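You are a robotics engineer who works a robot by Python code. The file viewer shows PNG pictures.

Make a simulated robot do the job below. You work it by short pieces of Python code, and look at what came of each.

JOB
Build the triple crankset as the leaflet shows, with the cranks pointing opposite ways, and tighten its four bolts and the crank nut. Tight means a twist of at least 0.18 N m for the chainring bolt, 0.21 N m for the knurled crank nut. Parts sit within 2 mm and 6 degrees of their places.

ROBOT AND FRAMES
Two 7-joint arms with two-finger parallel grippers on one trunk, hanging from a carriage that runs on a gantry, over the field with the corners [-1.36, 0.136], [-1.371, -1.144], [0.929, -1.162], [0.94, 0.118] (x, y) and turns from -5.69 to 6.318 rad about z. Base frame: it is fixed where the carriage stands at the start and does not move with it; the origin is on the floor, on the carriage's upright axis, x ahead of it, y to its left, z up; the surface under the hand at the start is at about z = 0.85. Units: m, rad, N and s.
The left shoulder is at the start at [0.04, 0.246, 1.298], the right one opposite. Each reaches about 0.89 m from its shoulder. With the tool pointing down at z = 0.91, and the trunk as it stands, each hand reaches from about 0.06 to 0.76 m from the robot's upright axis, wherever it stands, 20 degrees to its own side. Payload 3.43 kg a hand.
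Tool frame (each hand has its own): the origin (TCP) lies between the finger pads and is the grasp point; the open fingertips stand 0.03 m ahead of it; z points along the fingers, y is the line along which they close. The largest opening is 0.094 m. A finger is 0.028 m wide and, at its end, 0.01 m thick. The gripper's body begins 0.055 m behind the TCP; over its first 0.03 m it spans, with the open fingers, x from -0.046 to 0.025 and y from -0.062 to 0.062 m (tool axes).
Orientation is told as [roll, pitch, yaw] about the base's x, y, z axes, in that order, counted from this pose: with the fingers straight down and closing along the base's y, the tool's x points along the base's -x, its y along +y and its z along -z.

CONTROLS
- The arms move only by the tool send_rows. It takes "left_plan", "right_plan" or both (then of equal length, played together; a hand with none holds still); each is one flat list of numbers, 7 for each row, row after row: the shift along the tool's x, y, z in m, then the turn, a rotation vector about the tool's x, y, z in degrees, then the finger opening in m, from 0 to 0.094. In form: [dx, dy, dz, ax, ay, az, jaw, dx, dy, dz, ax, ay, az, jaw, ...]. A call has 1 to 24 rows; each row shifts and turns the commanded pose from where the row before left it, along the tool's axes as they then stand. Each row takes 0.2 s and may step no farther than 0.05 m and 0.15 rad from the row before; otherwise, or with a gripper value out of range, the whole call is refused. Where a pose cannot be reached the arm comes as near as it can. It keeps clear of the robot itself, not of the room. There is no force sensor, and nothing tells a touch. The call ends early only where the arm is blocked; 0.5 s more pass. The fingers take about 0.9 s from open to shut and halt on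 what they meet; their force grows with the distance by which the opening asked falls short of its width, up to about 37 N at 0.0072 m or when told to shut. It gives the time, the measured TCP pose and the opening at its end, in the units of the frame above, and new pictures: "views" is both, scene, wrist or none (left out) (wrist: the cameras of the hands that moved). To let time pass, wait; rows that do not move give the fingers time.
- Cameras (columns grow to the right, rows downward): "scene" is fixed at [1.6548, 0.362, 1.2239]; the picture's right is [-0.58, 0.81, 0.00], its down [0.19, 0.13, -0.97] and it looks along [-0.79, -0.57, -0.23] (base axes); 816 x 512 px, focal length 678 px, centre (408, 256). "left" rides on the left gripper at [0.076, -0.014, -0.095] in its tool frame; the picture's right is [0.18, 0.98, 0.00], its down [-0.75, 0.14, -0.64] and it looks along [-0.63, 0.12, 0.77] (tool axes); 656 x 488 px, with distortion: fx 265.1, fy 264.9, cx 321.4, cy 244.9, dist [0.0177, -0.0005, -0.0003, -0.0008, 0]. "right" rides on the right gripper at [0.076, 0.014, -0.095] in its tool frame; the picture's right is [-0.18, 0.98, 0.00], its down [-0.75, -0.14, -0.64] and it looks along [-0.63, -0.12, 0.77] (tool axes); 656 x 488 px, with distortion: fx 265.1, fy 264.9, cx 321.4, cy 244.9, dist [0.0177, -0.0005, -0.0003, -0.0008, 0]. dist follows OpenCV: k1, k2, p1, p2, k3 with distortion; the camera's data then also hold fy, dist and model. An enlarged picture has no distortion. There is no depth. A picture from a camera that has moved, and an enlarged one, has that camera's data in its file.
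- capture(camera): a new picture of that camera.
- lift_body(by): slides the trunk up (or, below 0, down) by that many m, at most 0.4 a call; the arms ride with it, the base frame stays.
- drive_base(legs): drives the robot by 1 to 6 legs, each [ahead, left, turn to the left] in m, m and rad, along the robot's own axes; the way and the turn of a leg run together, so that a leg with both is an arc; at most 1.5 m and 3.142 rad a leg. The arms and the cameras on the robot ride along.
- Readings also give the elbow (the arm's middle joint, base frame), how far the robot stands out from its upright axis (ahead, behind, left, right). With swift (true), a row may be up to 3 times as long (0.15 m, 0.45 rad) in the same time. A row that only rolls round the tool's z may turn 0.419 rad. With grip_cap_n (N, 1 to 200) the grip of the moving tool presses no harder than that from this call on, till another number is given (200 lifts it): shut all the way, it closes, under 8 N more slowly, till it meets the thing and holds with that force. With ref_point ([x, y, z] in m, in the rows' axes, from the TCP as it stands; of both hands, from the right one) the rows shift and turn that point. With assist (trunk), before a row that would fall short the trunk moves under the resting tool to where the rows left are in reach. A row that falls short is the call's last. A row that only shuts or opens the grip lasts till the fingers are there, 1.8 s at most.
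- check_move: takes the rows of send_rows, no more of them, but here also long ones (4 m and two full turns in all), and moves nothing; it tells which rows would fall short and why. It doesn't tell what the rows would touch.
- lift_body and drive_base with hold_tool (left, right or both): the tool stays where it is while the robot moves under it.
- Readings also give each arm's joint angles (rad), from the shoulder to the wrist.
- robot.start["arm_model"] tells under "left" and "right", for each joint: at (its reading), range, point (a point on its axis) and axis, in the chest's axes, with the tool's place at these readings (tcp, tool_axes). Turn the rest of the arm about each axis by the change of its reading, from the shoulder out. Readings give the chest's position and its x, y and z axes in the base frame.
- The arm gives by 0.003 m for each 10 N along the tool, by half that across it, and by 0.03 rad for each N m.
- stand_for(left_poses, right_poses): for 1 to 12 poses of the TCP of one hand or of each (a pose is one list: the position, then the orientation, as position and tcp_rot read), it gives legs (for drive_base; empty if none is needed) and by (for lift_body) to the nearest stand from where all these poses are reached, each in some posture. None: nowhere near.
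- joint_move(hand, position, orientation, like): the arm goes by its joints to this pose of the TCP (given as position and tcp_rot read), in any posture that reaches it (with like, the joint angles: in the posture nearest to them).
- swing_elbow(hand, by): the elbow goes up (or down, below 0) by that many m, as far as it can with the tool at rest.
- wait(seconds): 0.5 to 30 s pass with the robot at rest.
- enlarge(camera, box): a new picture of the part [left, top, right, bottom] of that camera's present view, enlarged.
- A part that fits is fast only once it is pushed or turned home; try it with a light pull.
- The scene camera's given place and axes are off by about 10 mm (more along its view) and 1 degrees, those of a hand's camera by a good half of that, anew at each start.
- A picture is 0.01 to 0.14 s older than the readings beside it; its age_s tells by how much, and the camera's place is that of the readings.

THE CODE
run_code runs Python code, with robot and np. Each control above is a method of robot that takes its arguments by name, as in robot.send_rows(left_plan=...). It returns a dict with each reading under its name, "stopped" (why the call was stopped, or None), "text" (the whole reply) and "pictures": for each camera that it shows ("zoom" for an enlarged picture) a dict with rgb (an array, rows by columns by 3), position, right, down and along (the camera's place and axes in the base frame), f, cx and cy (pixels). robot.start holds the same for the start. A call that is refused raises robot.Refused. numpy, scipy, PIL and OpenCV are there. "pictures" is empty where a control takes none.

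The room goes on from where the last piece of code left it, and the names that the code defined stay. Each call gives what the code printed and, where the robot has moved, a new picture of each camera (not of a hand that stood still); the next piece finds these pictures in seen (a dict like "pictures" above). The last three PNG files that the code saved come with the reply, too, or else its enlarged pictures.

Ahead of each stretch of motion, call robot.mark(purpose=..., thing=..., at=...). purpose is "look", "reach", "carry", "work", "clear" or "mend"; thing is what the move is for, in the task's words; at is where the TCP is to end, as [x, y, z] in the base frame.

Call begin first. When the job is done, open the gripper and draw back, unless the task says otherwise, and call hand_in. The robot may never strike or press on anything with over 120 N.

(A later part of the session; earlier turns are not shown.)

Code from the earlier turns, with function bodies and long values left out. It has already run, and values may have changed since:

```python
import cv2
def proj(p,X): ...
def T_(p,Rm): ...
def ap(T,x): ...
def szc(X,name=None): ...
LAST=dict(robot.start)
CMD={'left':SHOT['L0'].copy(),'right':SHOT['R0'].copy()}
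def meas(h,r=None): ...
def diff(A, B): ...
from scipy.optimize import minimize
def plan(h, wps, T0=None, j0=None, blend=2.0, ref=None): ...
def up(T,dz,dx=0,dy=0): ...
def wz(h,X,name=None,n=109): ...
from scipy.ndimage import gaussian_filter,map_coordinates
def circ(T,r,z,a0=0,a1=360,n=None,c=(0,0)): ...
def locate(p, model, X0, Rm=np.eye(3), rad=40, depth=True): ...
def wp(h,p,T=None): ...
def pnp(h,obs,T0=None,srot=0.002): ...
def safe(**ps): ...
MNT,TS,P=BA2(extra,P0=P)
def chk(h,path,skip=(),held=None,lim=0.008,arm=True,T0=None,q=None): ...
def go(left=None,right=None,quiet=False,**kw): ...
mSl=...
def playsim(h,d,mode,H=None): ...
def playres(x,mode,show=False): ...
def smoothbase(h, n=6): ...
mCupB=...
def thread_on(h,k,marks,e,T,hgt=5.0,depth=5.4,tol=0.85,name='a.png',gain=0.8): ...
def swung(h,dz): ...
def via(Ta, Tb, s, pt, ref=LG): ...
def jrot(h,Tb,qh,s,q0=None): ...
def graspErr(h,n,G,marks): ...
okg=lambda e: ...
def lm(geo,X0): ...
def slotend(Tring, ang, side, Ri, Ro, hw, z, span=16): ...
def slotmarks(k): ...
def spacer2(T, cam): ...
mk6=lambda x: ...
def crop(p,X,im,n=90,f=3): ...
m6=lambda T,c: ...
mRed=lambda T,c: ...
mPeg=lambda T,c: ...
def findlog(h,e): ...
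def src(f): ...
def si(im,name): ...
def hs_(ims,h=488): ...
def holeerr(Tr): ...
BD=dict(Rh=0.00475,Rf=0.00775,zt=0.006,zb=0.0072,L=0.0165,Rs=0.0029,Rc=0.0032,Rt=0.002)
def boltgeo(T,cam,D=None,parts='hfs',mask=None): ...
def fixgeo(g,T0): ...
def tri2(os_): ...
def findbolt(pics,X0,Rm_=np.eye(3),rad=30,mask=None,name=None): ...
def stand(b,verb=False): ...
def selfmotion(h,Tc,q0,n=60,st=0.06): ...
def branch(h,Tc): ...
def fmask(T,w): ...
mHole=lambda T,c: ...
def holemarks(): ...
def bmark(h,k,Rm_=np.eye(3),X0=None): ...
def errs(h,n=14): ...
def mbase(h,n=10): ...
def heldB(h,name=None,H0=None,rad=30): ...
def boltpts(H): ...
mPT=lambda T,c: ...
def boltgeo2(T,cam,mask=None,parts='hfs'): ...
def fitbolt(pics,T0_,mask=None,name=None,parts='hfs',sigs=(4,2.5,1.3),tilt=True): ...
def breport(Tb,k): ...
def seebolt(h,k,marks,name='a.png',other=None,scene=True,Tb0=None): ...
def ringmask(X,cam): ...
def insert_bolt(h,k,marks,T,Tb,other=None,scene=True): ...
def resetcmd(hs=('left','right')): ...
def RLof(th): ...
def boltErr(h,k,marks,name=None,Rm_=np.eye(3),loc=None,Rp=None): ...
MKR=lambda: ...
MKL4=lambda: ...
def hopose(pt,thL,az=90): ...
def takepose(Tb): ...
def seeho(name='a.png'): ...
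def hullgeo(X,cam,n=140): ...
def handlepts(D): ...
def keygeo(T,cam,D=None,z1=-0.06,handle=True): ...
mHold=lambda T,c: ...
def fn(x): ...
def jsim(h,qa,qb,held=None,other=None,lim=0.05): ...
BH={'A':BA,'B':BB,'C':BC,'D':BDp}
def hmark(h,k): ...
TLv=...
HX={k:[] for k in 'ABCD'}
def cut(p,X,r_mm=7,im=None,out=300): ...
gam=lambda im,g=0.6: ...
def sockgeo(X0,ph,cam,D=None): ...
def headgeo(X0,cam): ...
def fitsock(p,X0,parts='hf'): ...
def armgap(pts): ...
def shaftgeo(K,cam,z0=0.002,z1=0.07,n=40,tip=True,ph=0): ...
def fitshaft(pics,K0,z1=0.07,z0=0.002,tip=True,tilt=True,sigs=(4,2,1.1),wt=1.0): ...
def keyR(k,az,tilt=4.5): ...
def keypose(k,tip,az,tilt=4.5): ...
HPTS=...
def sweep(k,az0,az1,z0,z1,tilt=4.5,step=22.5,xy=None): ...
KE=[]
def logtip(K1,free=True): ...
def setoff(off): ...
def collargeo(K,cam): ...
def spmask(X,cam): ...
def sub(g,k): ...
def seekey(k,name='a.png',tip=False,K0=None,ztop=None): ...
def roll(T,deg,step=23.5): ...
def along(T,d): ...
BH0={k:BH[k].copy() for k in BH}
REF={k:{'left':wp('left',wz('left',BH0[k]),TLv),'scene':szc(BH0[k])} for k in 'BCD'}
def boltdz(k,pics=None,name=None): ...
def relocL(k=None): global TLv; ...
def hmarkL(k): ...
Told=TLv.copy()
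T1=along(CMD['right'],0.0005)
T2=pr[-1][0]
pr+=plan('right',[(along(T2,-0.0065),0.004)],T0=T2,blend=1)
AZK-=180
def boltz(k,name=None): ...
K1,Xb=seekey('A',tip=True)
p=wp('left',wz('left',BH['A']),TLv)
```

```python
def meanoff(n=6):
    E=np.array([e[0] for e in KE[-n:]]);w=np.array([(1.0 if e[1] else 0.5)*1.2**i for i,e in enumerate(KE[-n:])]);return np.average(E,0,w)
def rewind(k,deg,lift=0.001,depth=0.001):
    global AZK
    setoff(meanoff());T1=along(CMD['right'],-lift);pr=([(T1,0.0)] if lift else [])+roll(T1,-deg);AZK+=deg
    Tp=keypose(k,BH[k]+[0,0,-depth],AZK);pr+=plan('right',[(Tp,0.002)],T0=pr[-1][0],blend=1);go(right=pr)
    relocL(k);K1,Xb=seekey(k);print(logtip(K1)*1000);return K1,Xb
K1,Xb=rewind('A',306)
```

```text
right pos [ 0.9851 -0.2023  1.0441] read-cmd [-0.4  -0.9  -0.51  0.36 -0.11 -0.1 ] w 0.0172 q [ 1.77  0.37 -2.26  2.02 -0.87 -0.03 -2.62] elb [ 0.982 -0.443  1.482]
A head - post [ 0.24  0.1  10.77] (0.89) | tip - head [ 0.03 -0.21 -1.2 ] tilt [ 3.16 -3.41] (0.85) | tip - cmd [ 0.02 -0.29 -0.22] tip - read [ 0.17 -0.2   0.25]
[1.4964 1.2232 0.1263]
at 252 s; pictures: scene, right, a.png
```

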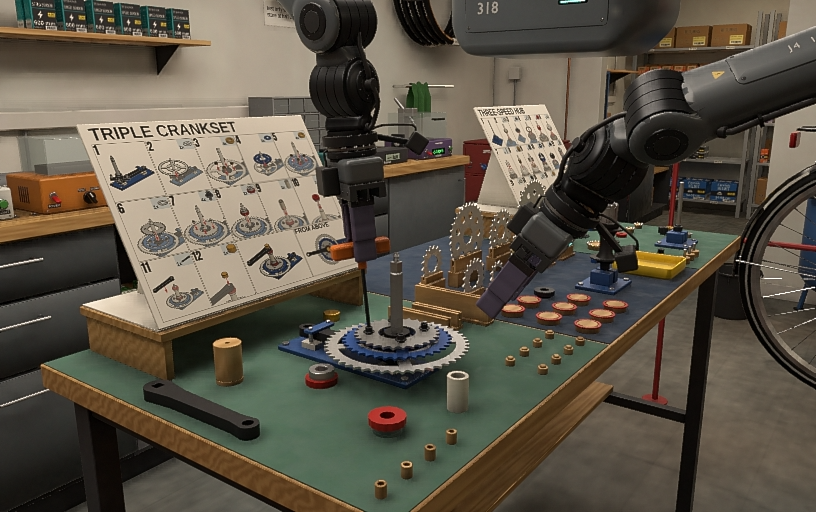

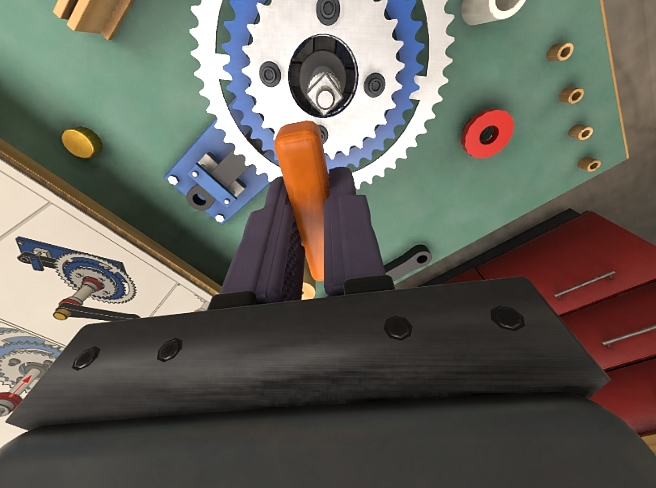

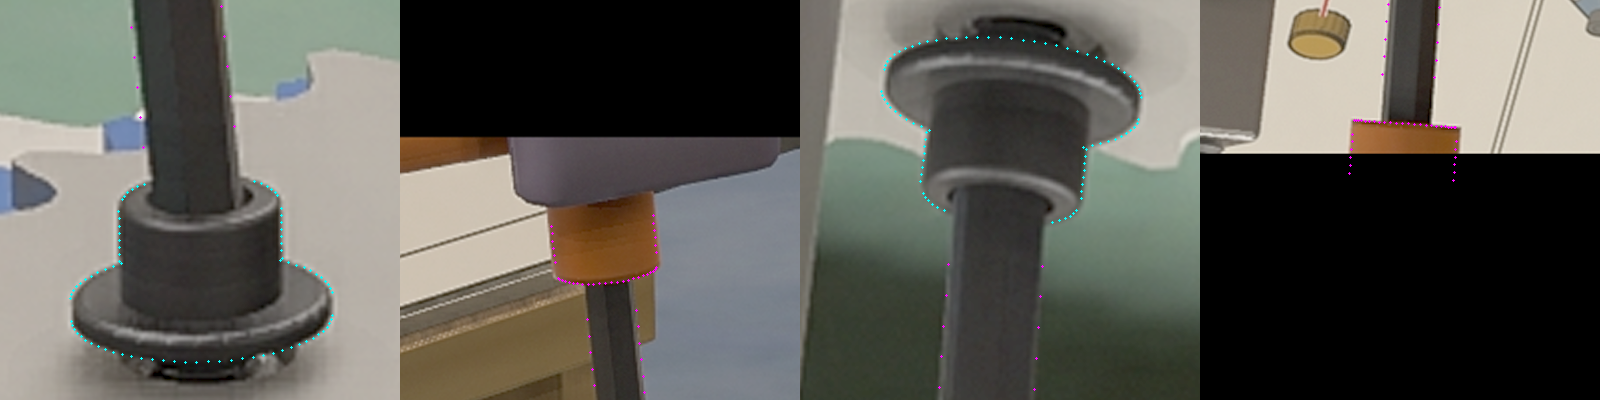

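```python
def stroke(k,deg,depth=0.0041,lift=0.0078,**kw):
    global AZK
    T1=keypose(k,BH[k]+[0,0,-depth],AZK);pr=plan('right',[(T1,0.002)],blend=1)+roll(T1,deg);T2=pr[-1][0]
    if lift:pr+=plan('right',[(along(T2,-lift),0.0045)],T0=T2,blend=1)
    go(right=pr,**kw);AZK-=deg;dz=boltz(k);K1,Xb=seekey(k,'b.png',tip=bool(lift));logtip(K1,bool(lift));return dz,K1,Xb
inmouth=lambda K1,Xb:np.linalg.norm((K1[:3,3]-Xb)[:2])<0.0007 and (K1[2,3]-Xb[2])<0.0003
dz,K1,Xb=stroke('A',306)
gap=K1[2,3]-Xb[2]
if gap>0.0003 and -1.85<dz<-1.45:K1,Xb=rewind('A',306,lift=max(0,0.002-gap) if gap<0.0015 else 0)
```

```text
right pos [ 0.9863 -0.204   1.047 ] read-cmd [-0.77 -1.96 -2.02  0.08  0.23 -0.11] w 0.0172 q [ 1.42  0.52 -1.81  1.97 -1.28 -0.18  2.58] elb [ 0.961 -0.491  1.388]
A bolt sank (dz, side, ncc) {'scene': (-1.63, 0.01, 0.9), 'left': (-1.74, 0.04, 0.9)}
A head - post [0.28 0.13 9.77] (0.93) | tip - head [ 0.05 -1.27  3.06] tilt [ 3.55 -3.46] (0.71) | tip - cmd [-0.45 -1.06 -1.64] tip - read [0.8  0.69 0.35]
right pos [ 0.9841 -0.2018  1.0447] read-cmd [-2.05 -0.64  1.17  0.14  0.22 -0.09] w 0.0172 q [ 1.74  0.38 -2.22  2.01 -0.91 -0.04 -2.64] elb [ 0.983 -0.45   1.473]
A head - post [0.26 0.13 9.76] (0.93) | tip - head [-0.87 -1.24  1.06] tilt [ 3.52 -3.34] (0.85) | tip - cmd [-0.86 -1.28  1.84] tip - read [ 1.65 -0.96  0.63]
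[ 0.4985 -0.1219  1.6994]
at 260 s; pictures: scene, b.png, a.png
```

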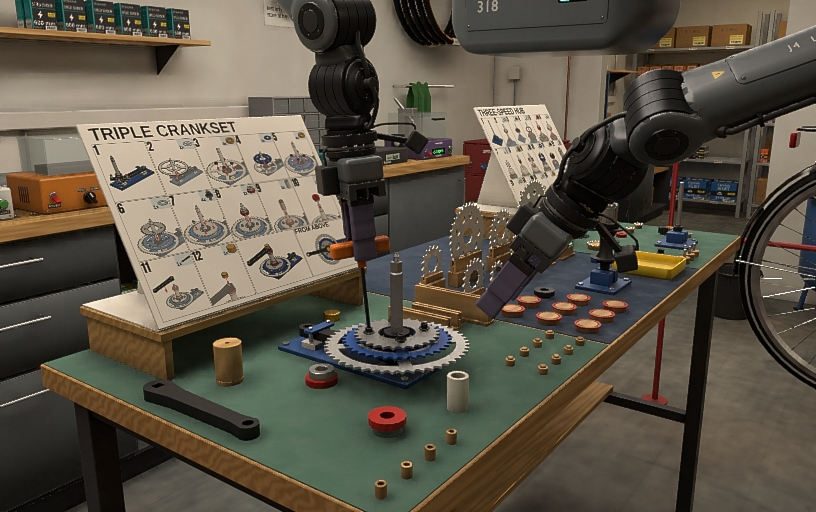

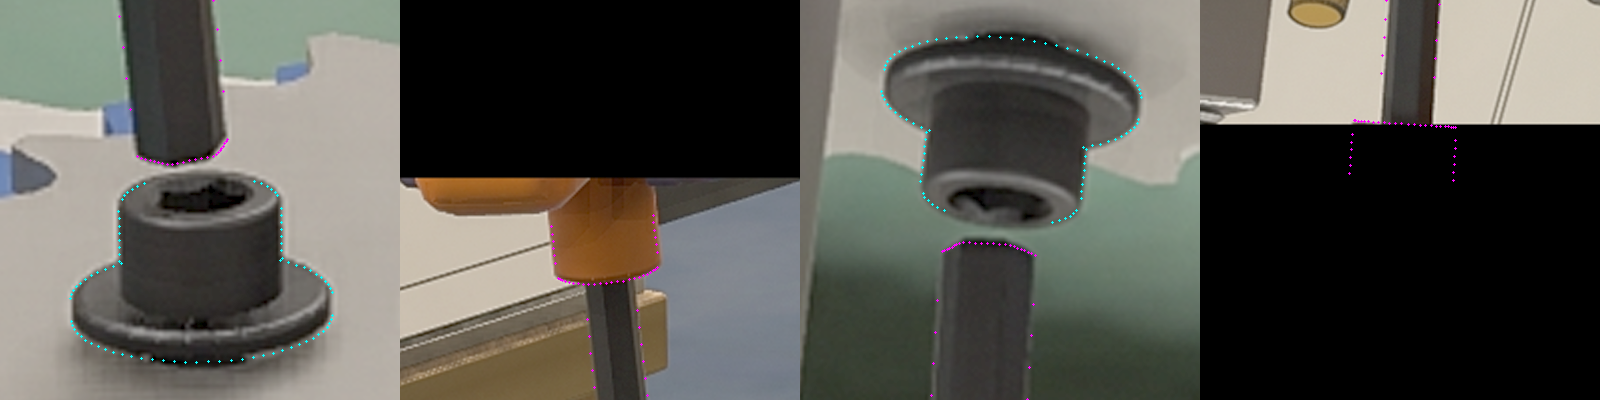

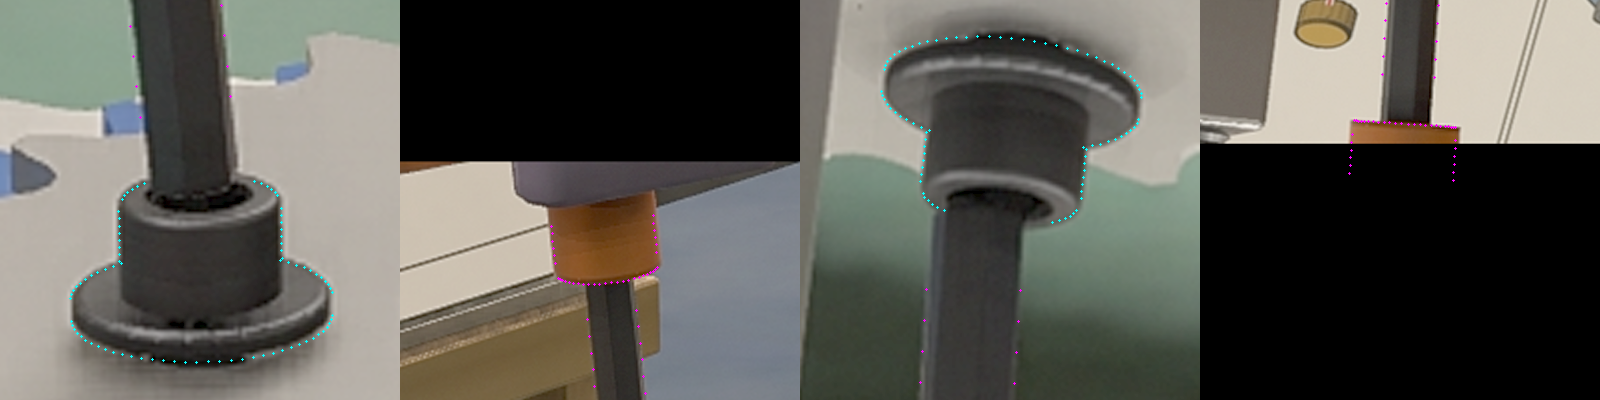

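```python
def nudge(k,K1,Xb,tries=3,gain=0.7):
    for _ in range(tries):
        e_=K1[:3,3]-Xb
        if np.hypot(*e_[:2])<0.0007 and e_[2]<0.0004:return K1,Xb,True
        T1=up(CMD['right'],-0.0003 if np.hypot(*e_[:2])<0.0007 else 0,-e_[0]*gain,-e_[1]*gain)
        go(right=[(T1,0.0)],quiet=True);relocL(k);K1,Xb=seekey(k);logtip(K1)
    e_=K1[:3,3]-Xb;return K1,Xb,bool(np.hypot(*e_[:2])<0.0007 and e_[2]<0.0004)
K1,Xb,ok=nudge('A',K1,Xb,tries=2);print(ok,[(np.round(e[0]*1000,1).tolist(),e[1]) for e in KE])
```

```text
A head - post [0.23 0.12 9.73] (0.92) | tip - head [-0.8  -1.26  0.98] tilt [ 3.81 -3.15] (0.84) | tip - cmd [-1.42 -2.19  1.74] tip - read [1.04 0.15 0.74]
A head - post [0.22 0.11 9.72] (0.92) | tip - head [ 0.24 -0.03 -1.27] tilt [ 3.63 -3.26] (0.87) | tip - cmd [-0.96 -1.84 -0.51] tip - read [ 1.22 -0.5   0.42]
True [([1.2, 1.5, 0.8], True), ([2.0, 1.2, 0.9], True), ([1.9, 1.0, 1.9], False), ([1.1, 2.0, -1.0], True), ([1.5, 1.2, 0.1], True), ([1.0, 0.4, -1.3], True), ([0.5, -0.1, 1.7], True), ([-0.1, -1.0, 1.6], True), ([0.4, -0.7, -0.7], True)]
at 261 s; pictures: scene, a.png
```

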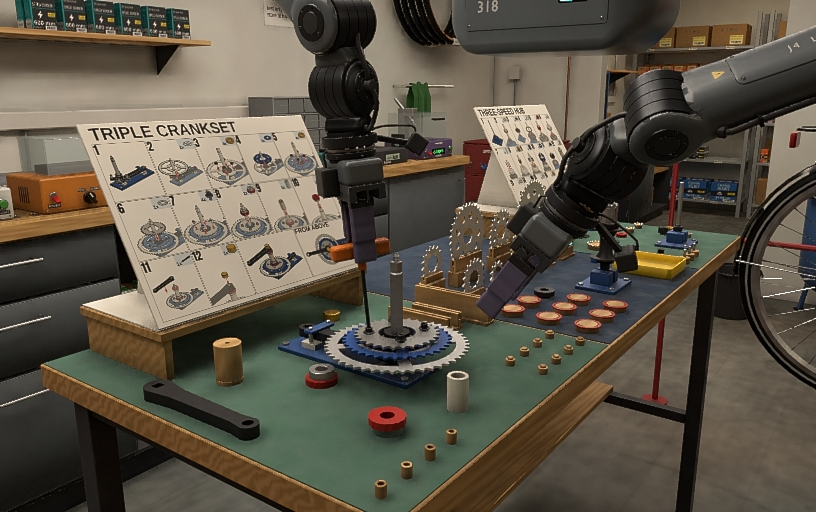

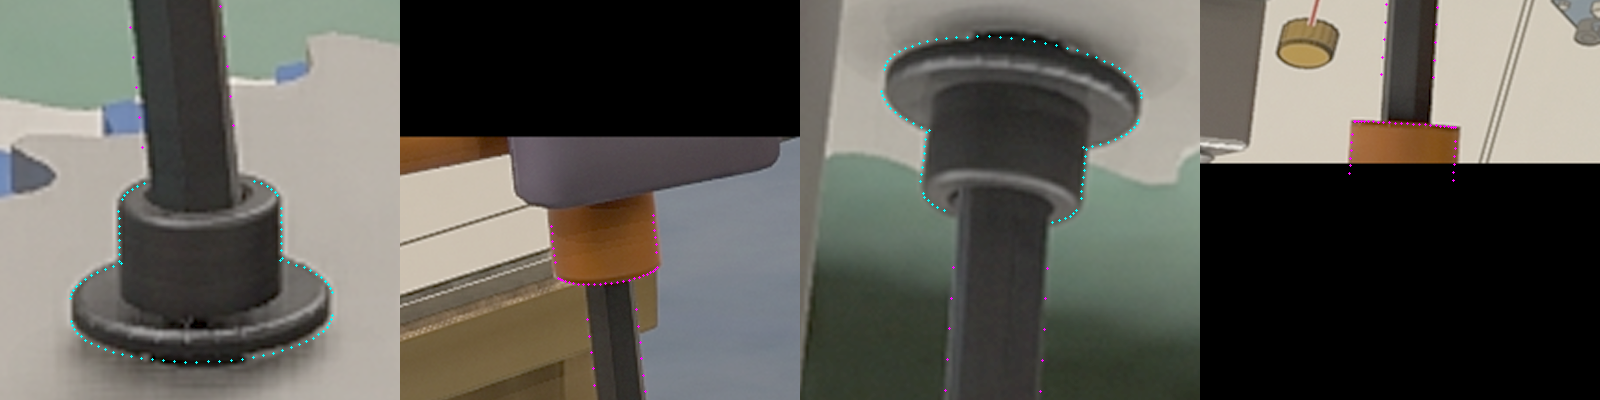

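```python
for i in(-1,-2):KE[i]=(KE[i][0],False)+KE[i][2:]
KE.pop(-2)
dz,K1,Xb=stroke('A',306)
si(hs_([gam(cut(szc(BH['A']),BH['A']+[0,0,-0.005],12,out=480)[0]),gam(cut(wp('left',wz('left',BH['A']),TLv),BH['A']+[0,0,-0.005],12,out=480)[0])]),'a.png')
print('socket phase',fitsock(wp('left',wz('left',BH['A']),TLv),BH['A'],'f')[1:],fitsock(szc(BH['A']),BH['A'],'f')[1:],'key phase',AZK%60)
```

```text
right pos [ 0.9856 -0.2042  1.0471] read-cmd [-1.27 -1.7  -1.26  0.32 -0.04 -0.09] w 0.0172 q [ 1.47  0.52 -1.85  1.99 -1.24 -0.16  2.6 ] elb [ 0.965 -0.491  1.394]
A bolt sank (dz, side, ncc) {'scene': (-2.47, 0.01, 0.85), 'left': (-2.65, 0.09, 0.83)}
A head - post [0.23 0.07 9.03] (0.95) | tip - head [1.   0.16 4.12] tilt [ 3.18 -3.69] (0.67) | tip - cmd [ 0.46  0.31 -0.5 ] tip - read [1.64 1.29 0.72]
socket phase (np.float64(33.263446982337754), np.float64(0.13618242975154116)) (np.float64(29.990926917791672), np.float64(0.18952362384637023)) key phase 23.62528224579063
at 266 s; pictures: scene, right, b.png, a.png
```

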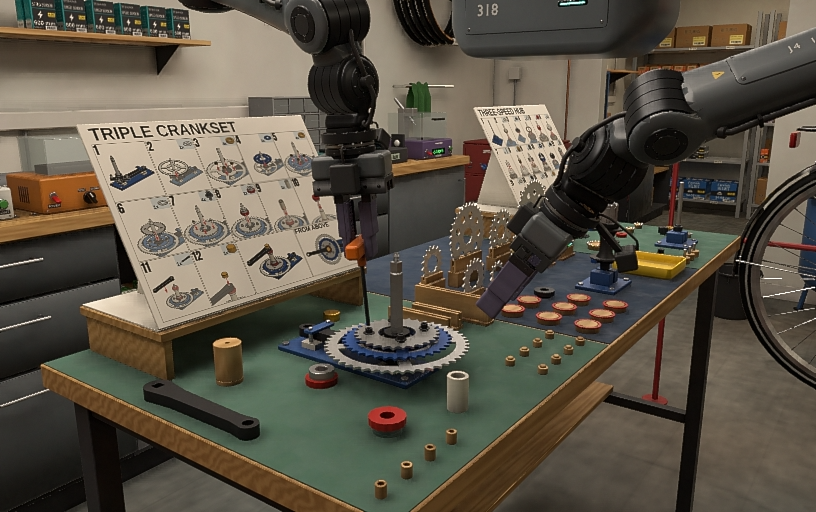

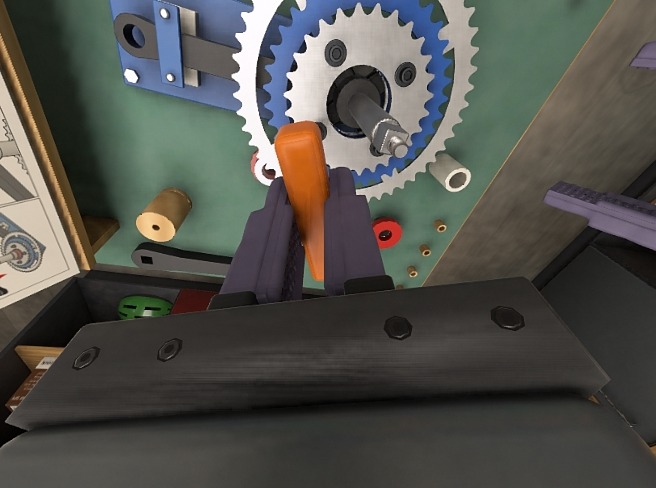

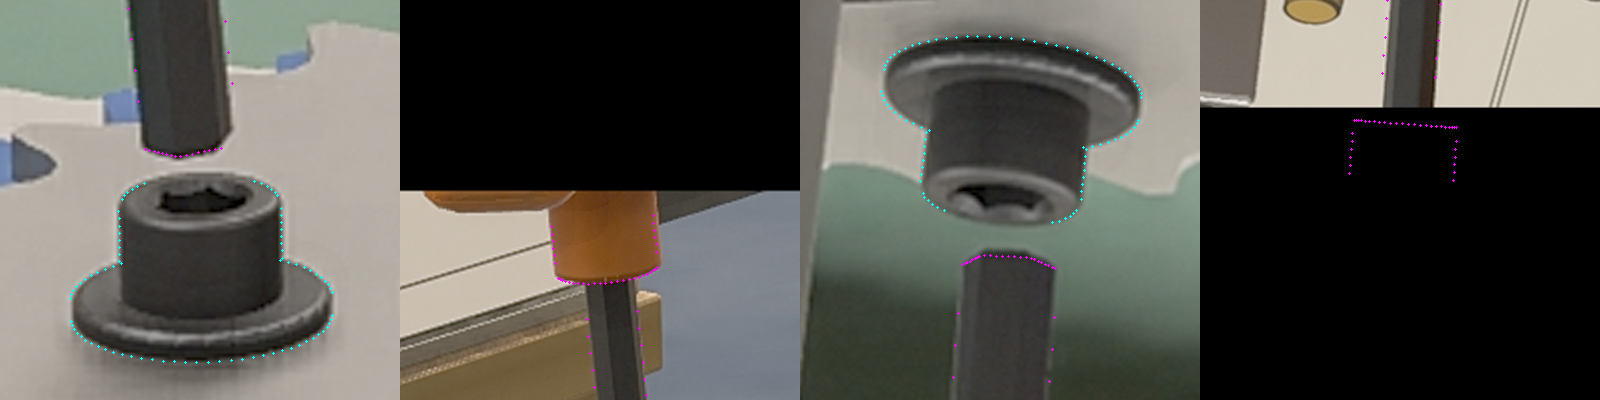

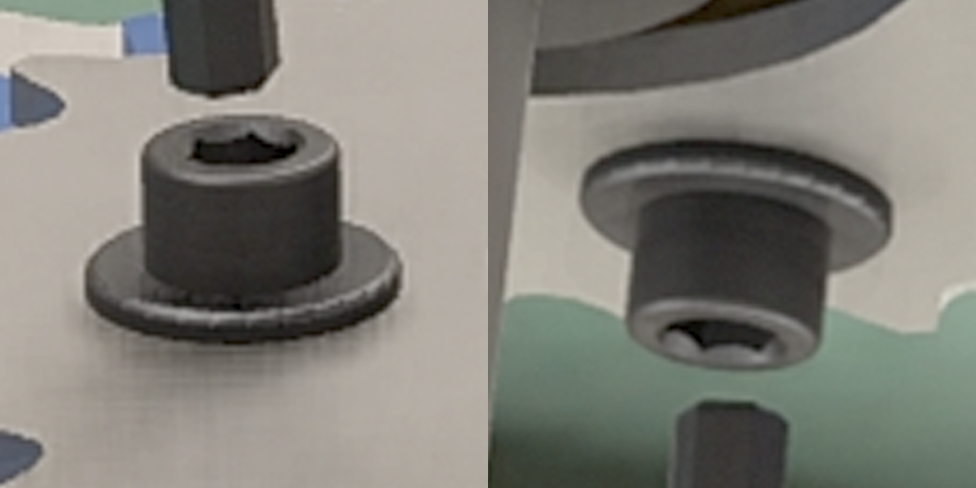

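```python
def nudge(k,K1,Xb,tries=3):
    for _ in range(tries):
        e_=K1[:3,3]-Xb
        if np.hypot(*e_[:2])<0.0007 and e_[2]<0.0005:return K1,Xb,True
        setoff(0.5*KE[-1][0]*[1,1,0]+0.5*meanoff()*[1,1,2]);Tp=keypose(k,BH[k]+[0,0,-0.0008],AZK)
        pr=([(up(Tp,0.0024),0.0)] if e_[2]<0.0014 and np.hypot(*e_[:2])>0.0007 else [])+[(up(Tp,0.001),0.0),(Tp,0.0)]
        go(right=pr,quiet=True);relocL(k);K1,Xb=seekey(k);logtip(K1)
    e_=K1[:3,3]-Xb;return K1,Xb,bool(np.hypot(*e_[:2])<0.0007 and e_[2]<0.0005)
K1,Xb=rewind('A',248,lift=0,depth=0.0008)
K1,Xb,ok=nudge('A',K1,Xb,2);print(ok)
HREF=wz('right',ap(CMD['right'],[0.03,0,0.012]),n=109)
def twist():
    p=wz('right',ap(CMD['right'],[0.03,0,0.012]),n=109);f=lambda im:cv2.GaussianBlur(np.clip((im[...,0].astype(np.float32)-1.6*im[...,2])/(im[...,0]+20.),0,0.45),(0,0),1.0)
    def edges(im):
        o=f(im)>0.3;o=cv2.morphologyEx(o.astype(np.uint8),cv2.MORPH_OPEN,np.ones((15,15),np.uint8));n,l=cv2.connectedComponents(o);o=l==np.bincount(l[l>0]).argmax();ys=np.nonzero(o.any(1))[0];rows_=range(ys[0]+110,ys[0]+170)
        return np.mean([np.nonzero(o[y])[0][[0,-1]].mean() for y in rows_]),ys[0]
    a_,b_=edges(HREF['rgb']),edges(p['rgb']);mm=(b_[0]-a_[0])*0.112/1590*1000
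    d=diff(CMD['right'],meas('right'));print('handle twist in the pads %.2f deg (end moved along %.1f px)'%(np.degrees(mm/33),b_[1]-a_[1]),'| hand yaw lag %.2f deg'%d[5],'| width',LAST['right_width']);return np.degrees(mm/33),d[5],p
if ok:
    dz,K1,Xb=stroke('A',150,depth=0.0038,lift=0,grip_cap_n=18);tw=twist();si(hs_([HREF['rgb'],tw[2]['rgb']]),'c.png')
```

```text
right pos [ 0.9849 -0.2031  1.0428] read-cmd [-1.83 -1.26 -0.44  0.47  0.18 -0.09] w 0.0172 q [ 1.73  0.39 -2.21  2.01 -0.92 -0.04 -1.63] elb [ 0.982 -0.455  1.468]
A head - post [0.24 0.07 9.01] (0.96) | tip - head [-0.09 -0.23 -0.13] tilt [ 3.35 -3.63] (0.83) | tip - cmd [-0.1  -0.34  0.54] tip - read [ 2.11 -0.13  0.9 ]
[1.044  0.4225 0.3154]
True
right pos [ 0.9858 -0.2023  1.0399] read-cmd [-0.43 -1.13  0.36  0.02 -0.17 -0.16] w 0.0174 q [ 1.49  0.5  -1.92  1.98 -1.19 -0.16  0.9 ] elb [ 0.969 -0.484  1.401]
A bolt sank (dz, side, ncc) {'scene': (-2.86, 0.01, 0.83), 'left': (-3.03, 0.05, 0.81)}
A head - post [0.27 0.1  8.61] (0.97) | tip - head [ 0.    0.08 -2.59] tilt [ 2.82 -2.83] (0.89) | tip - cmd [-0.05 -0.43  0.67] tip - read [-0.02  0.65  0.33]
handle twist in the pads 0.41 deg (end moved along -1.0 px) | hand yaw lag -0.13 deg | width 0.0174
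at 272 s; pictures: scene, right, a.png, b.png, c.png
```

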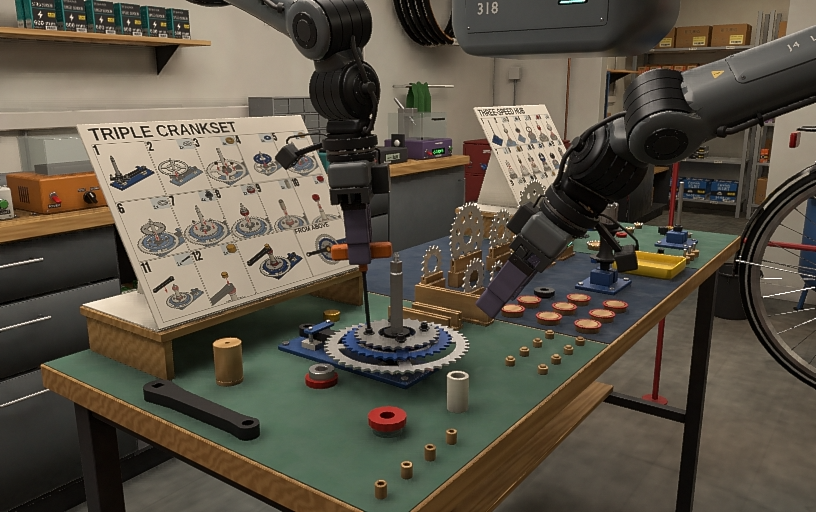

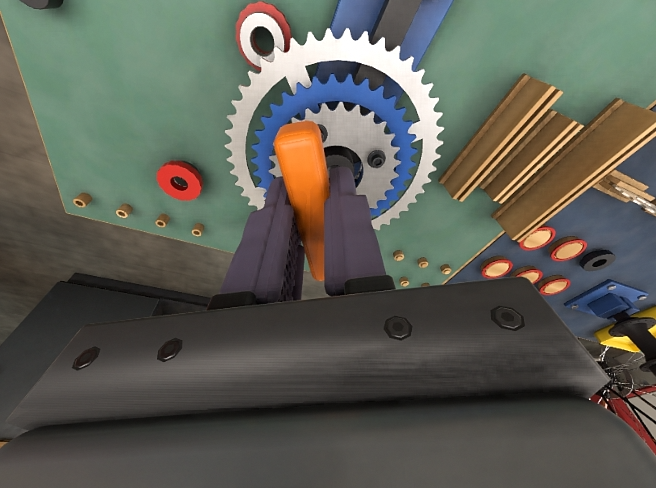

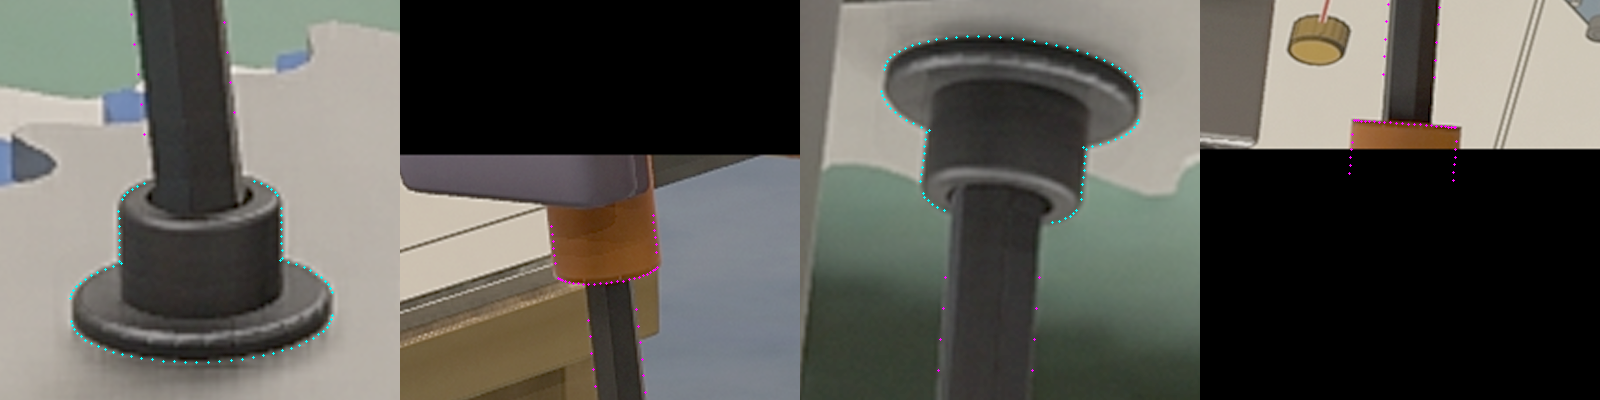

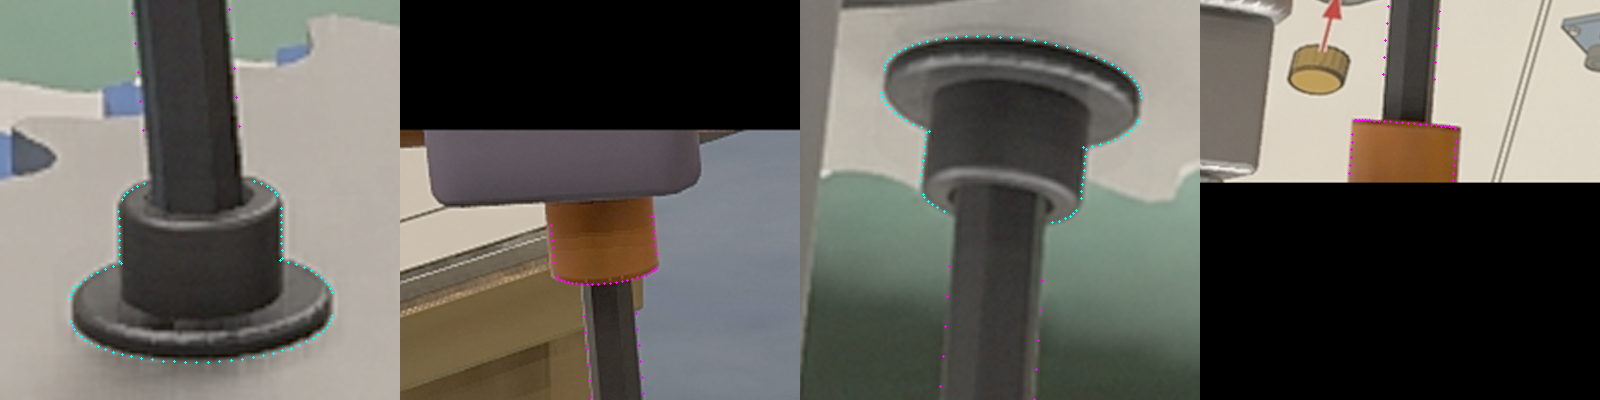

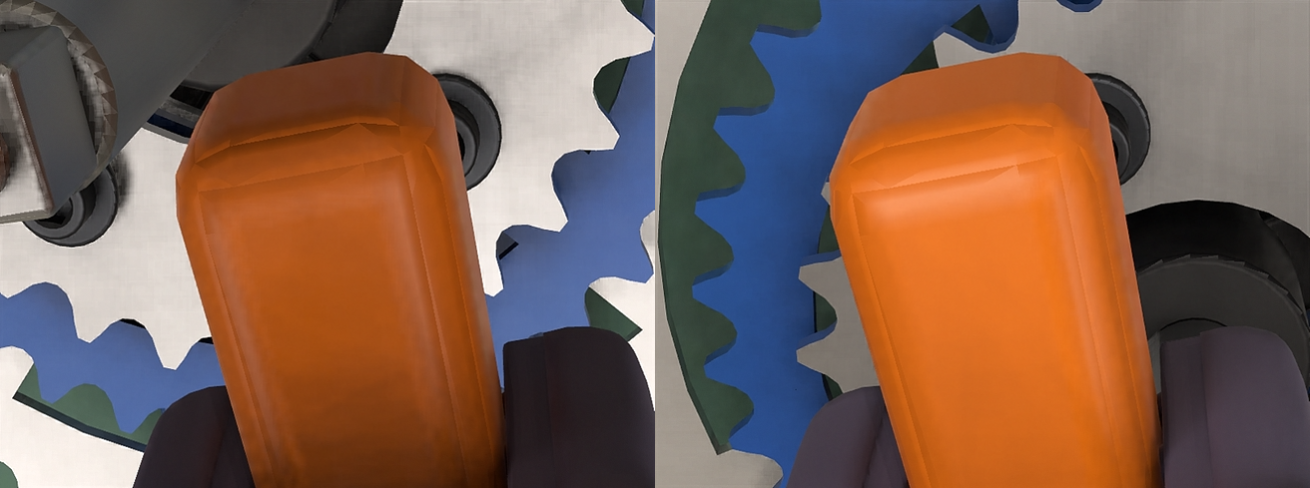

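```python
def turn(k,deg,step=12,**kw):
    global AZK
    go(right=roll(CMD['right'],deg,step),quiet=True,**kw);AZK-=deg;dz=boltz(k);tw=twist();print('az %.1f'%AZK,'q',np.round(LAST['right_joint angles'],2));return dz,tw
dz,tw=turn('A',40);K1,Xb=seekey('A','b.png');si(hs_([HREF['rgb'],tw[2]['rgb']]),'c.png')
```

```text
A bolt sank (dz, side, ncc) {'scene': (-2.97, 0.0, 0.83), 'left': (-3.18, 0.13, 0.8)}
handle twist in the pads 0.48 deg (end moved along -1.0 px) | hand yaw lag -0.06 deg | width 0.0174
az -98.4 q [ 1.42  0.52 -1.83  1.97 -1.26 -0.19  1.57]
A head - post [0.22 0.06 8.49] (0.96) | tip - head [ 0.04 -0.02 -2.57] tilt [ 3.14 -3.03] (0.88) | tip - cmd [-0.21 -0.53  0.59] tip - read [-0.22  0.82  0.48]
at 273 s; pictures: scene, right, b.png, c.png
```

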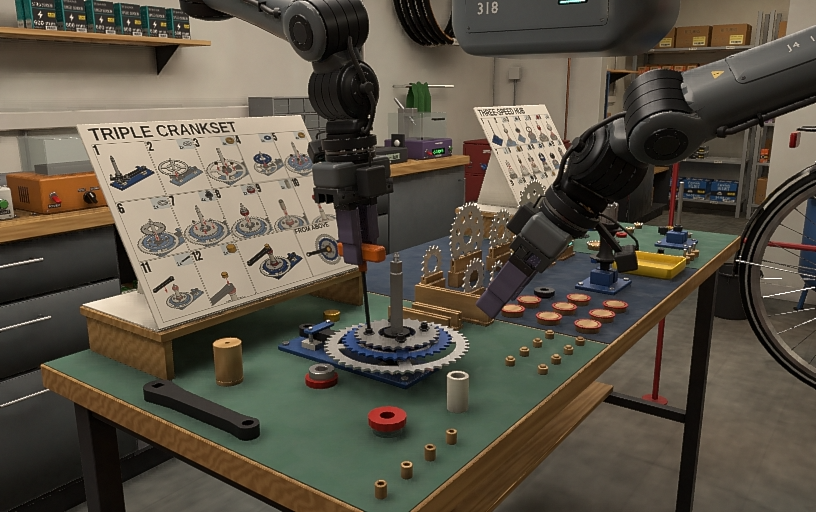

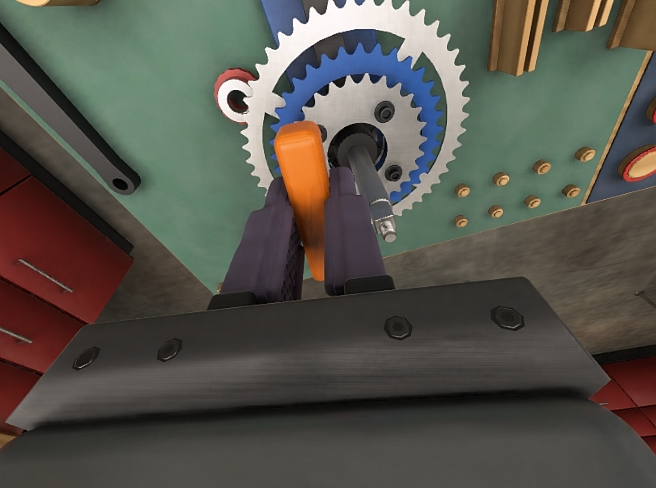

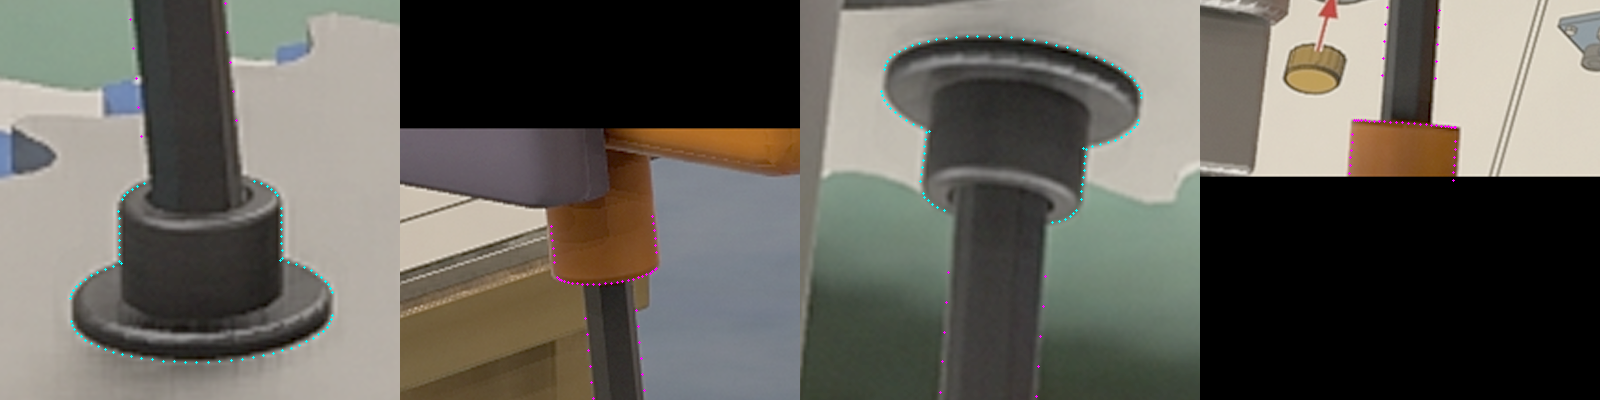

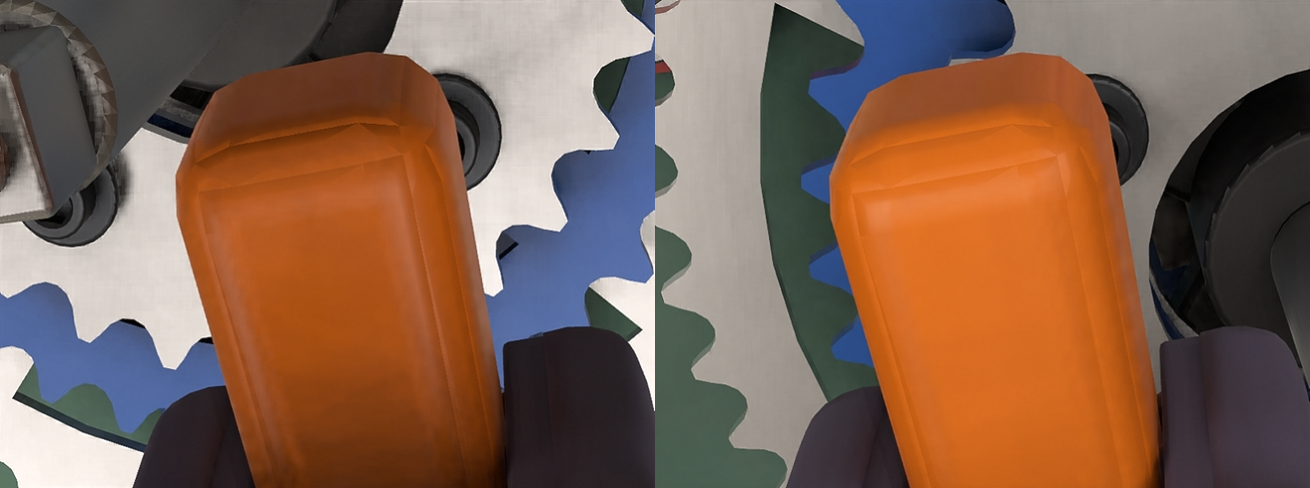

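```python
HREF=tw[2]
dz,tw=turn('A',25,step=9);K1,Xb=seekey('A','b.png');si(hs_([HREF['rgb'],tw[2]['rgb']]),'c.png')
```

```text
A bolt sank (dz, side, ncc) {'scene': (-3.03, 0.01, 0.83), 'left': (-3.25, 0.12, 0.8)}
handle twist in the pads -0.07 deg (end moved along 0.0 px) | hand yaw lag -0.15 deg | width 0.0174
az -123.4 q [ 1.45  0.52 -1.86  1.98 -1.23 -0.17  2.01]
A head - post [0.23 0.08 8.43] (0.96) | tip - head [-0.01  0.18 -2.56] tilt [ 3.25 -3.01] (0.88) | tip - cmd [-0.32 -0.24  0.53] tip - read [ 0.93 -0.38  0.71]
at 274 s; pictures: scene, right, b.png, c.png
```

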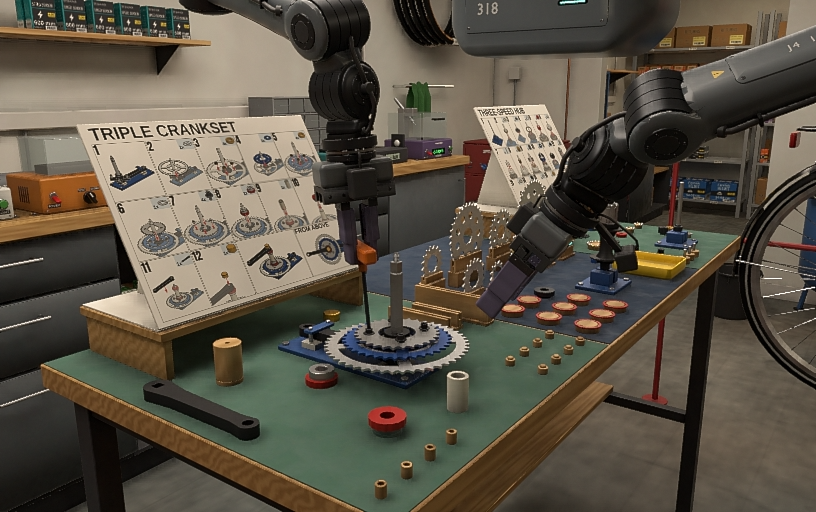

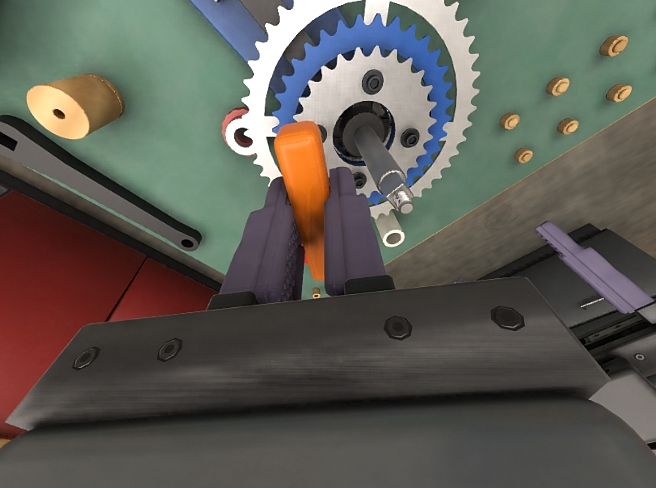

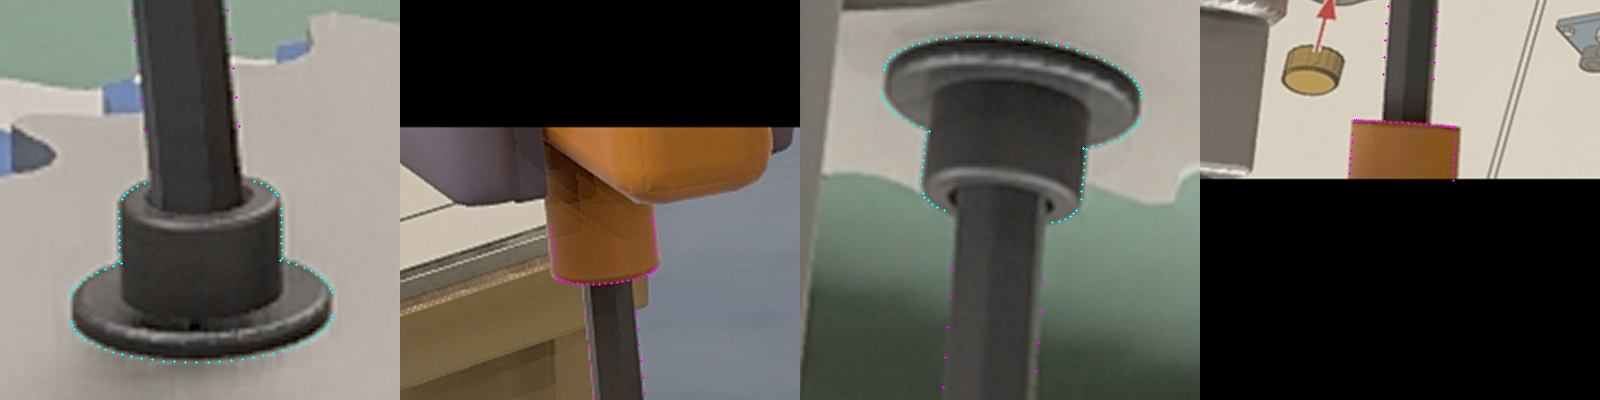

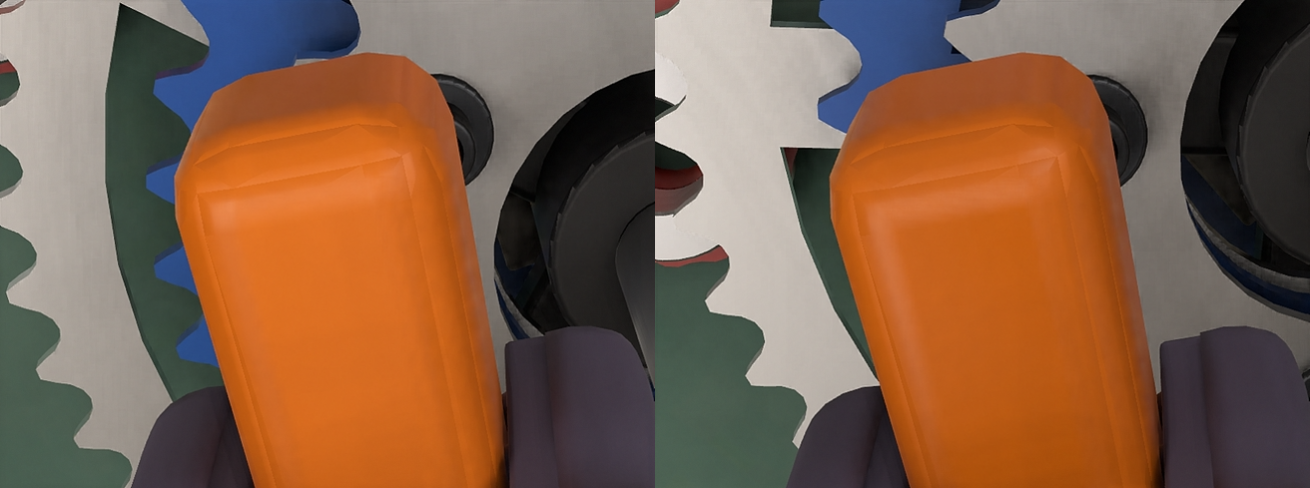

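```python
dz,tw=turn('A',35,step=12);K1,Xb=seekey('A','b.png');si(hs_([HREF['rgb'],tw[2]['rgb']]),'c.png')
```

```text
A bolt sank (dz, side, ncc) {'scene': (-3.12, 0.0, 0.8), 'left': (-3.22, 0.07, 0.79)}
handle twist in the pads -0.68 deg (end moved along 0.0 px) | hand yaw lag 0.03 deg | width 0.0174
az -158.4 q [ 1.4   0.52 -1.81  1.96 -1.28 -0.19  2.61]
A head - post [0.28 0.09 8.42] (0.97) | tip - head [-0.01  0.06 -2.68] tilt [ 3.57 -2.85] (0.86) | tip - cmd [-0.29 -0.22  0.41] tip - read [1.2  0.56 0.21]
at 275 s; pictures: scene, right, b.png, c.png
```

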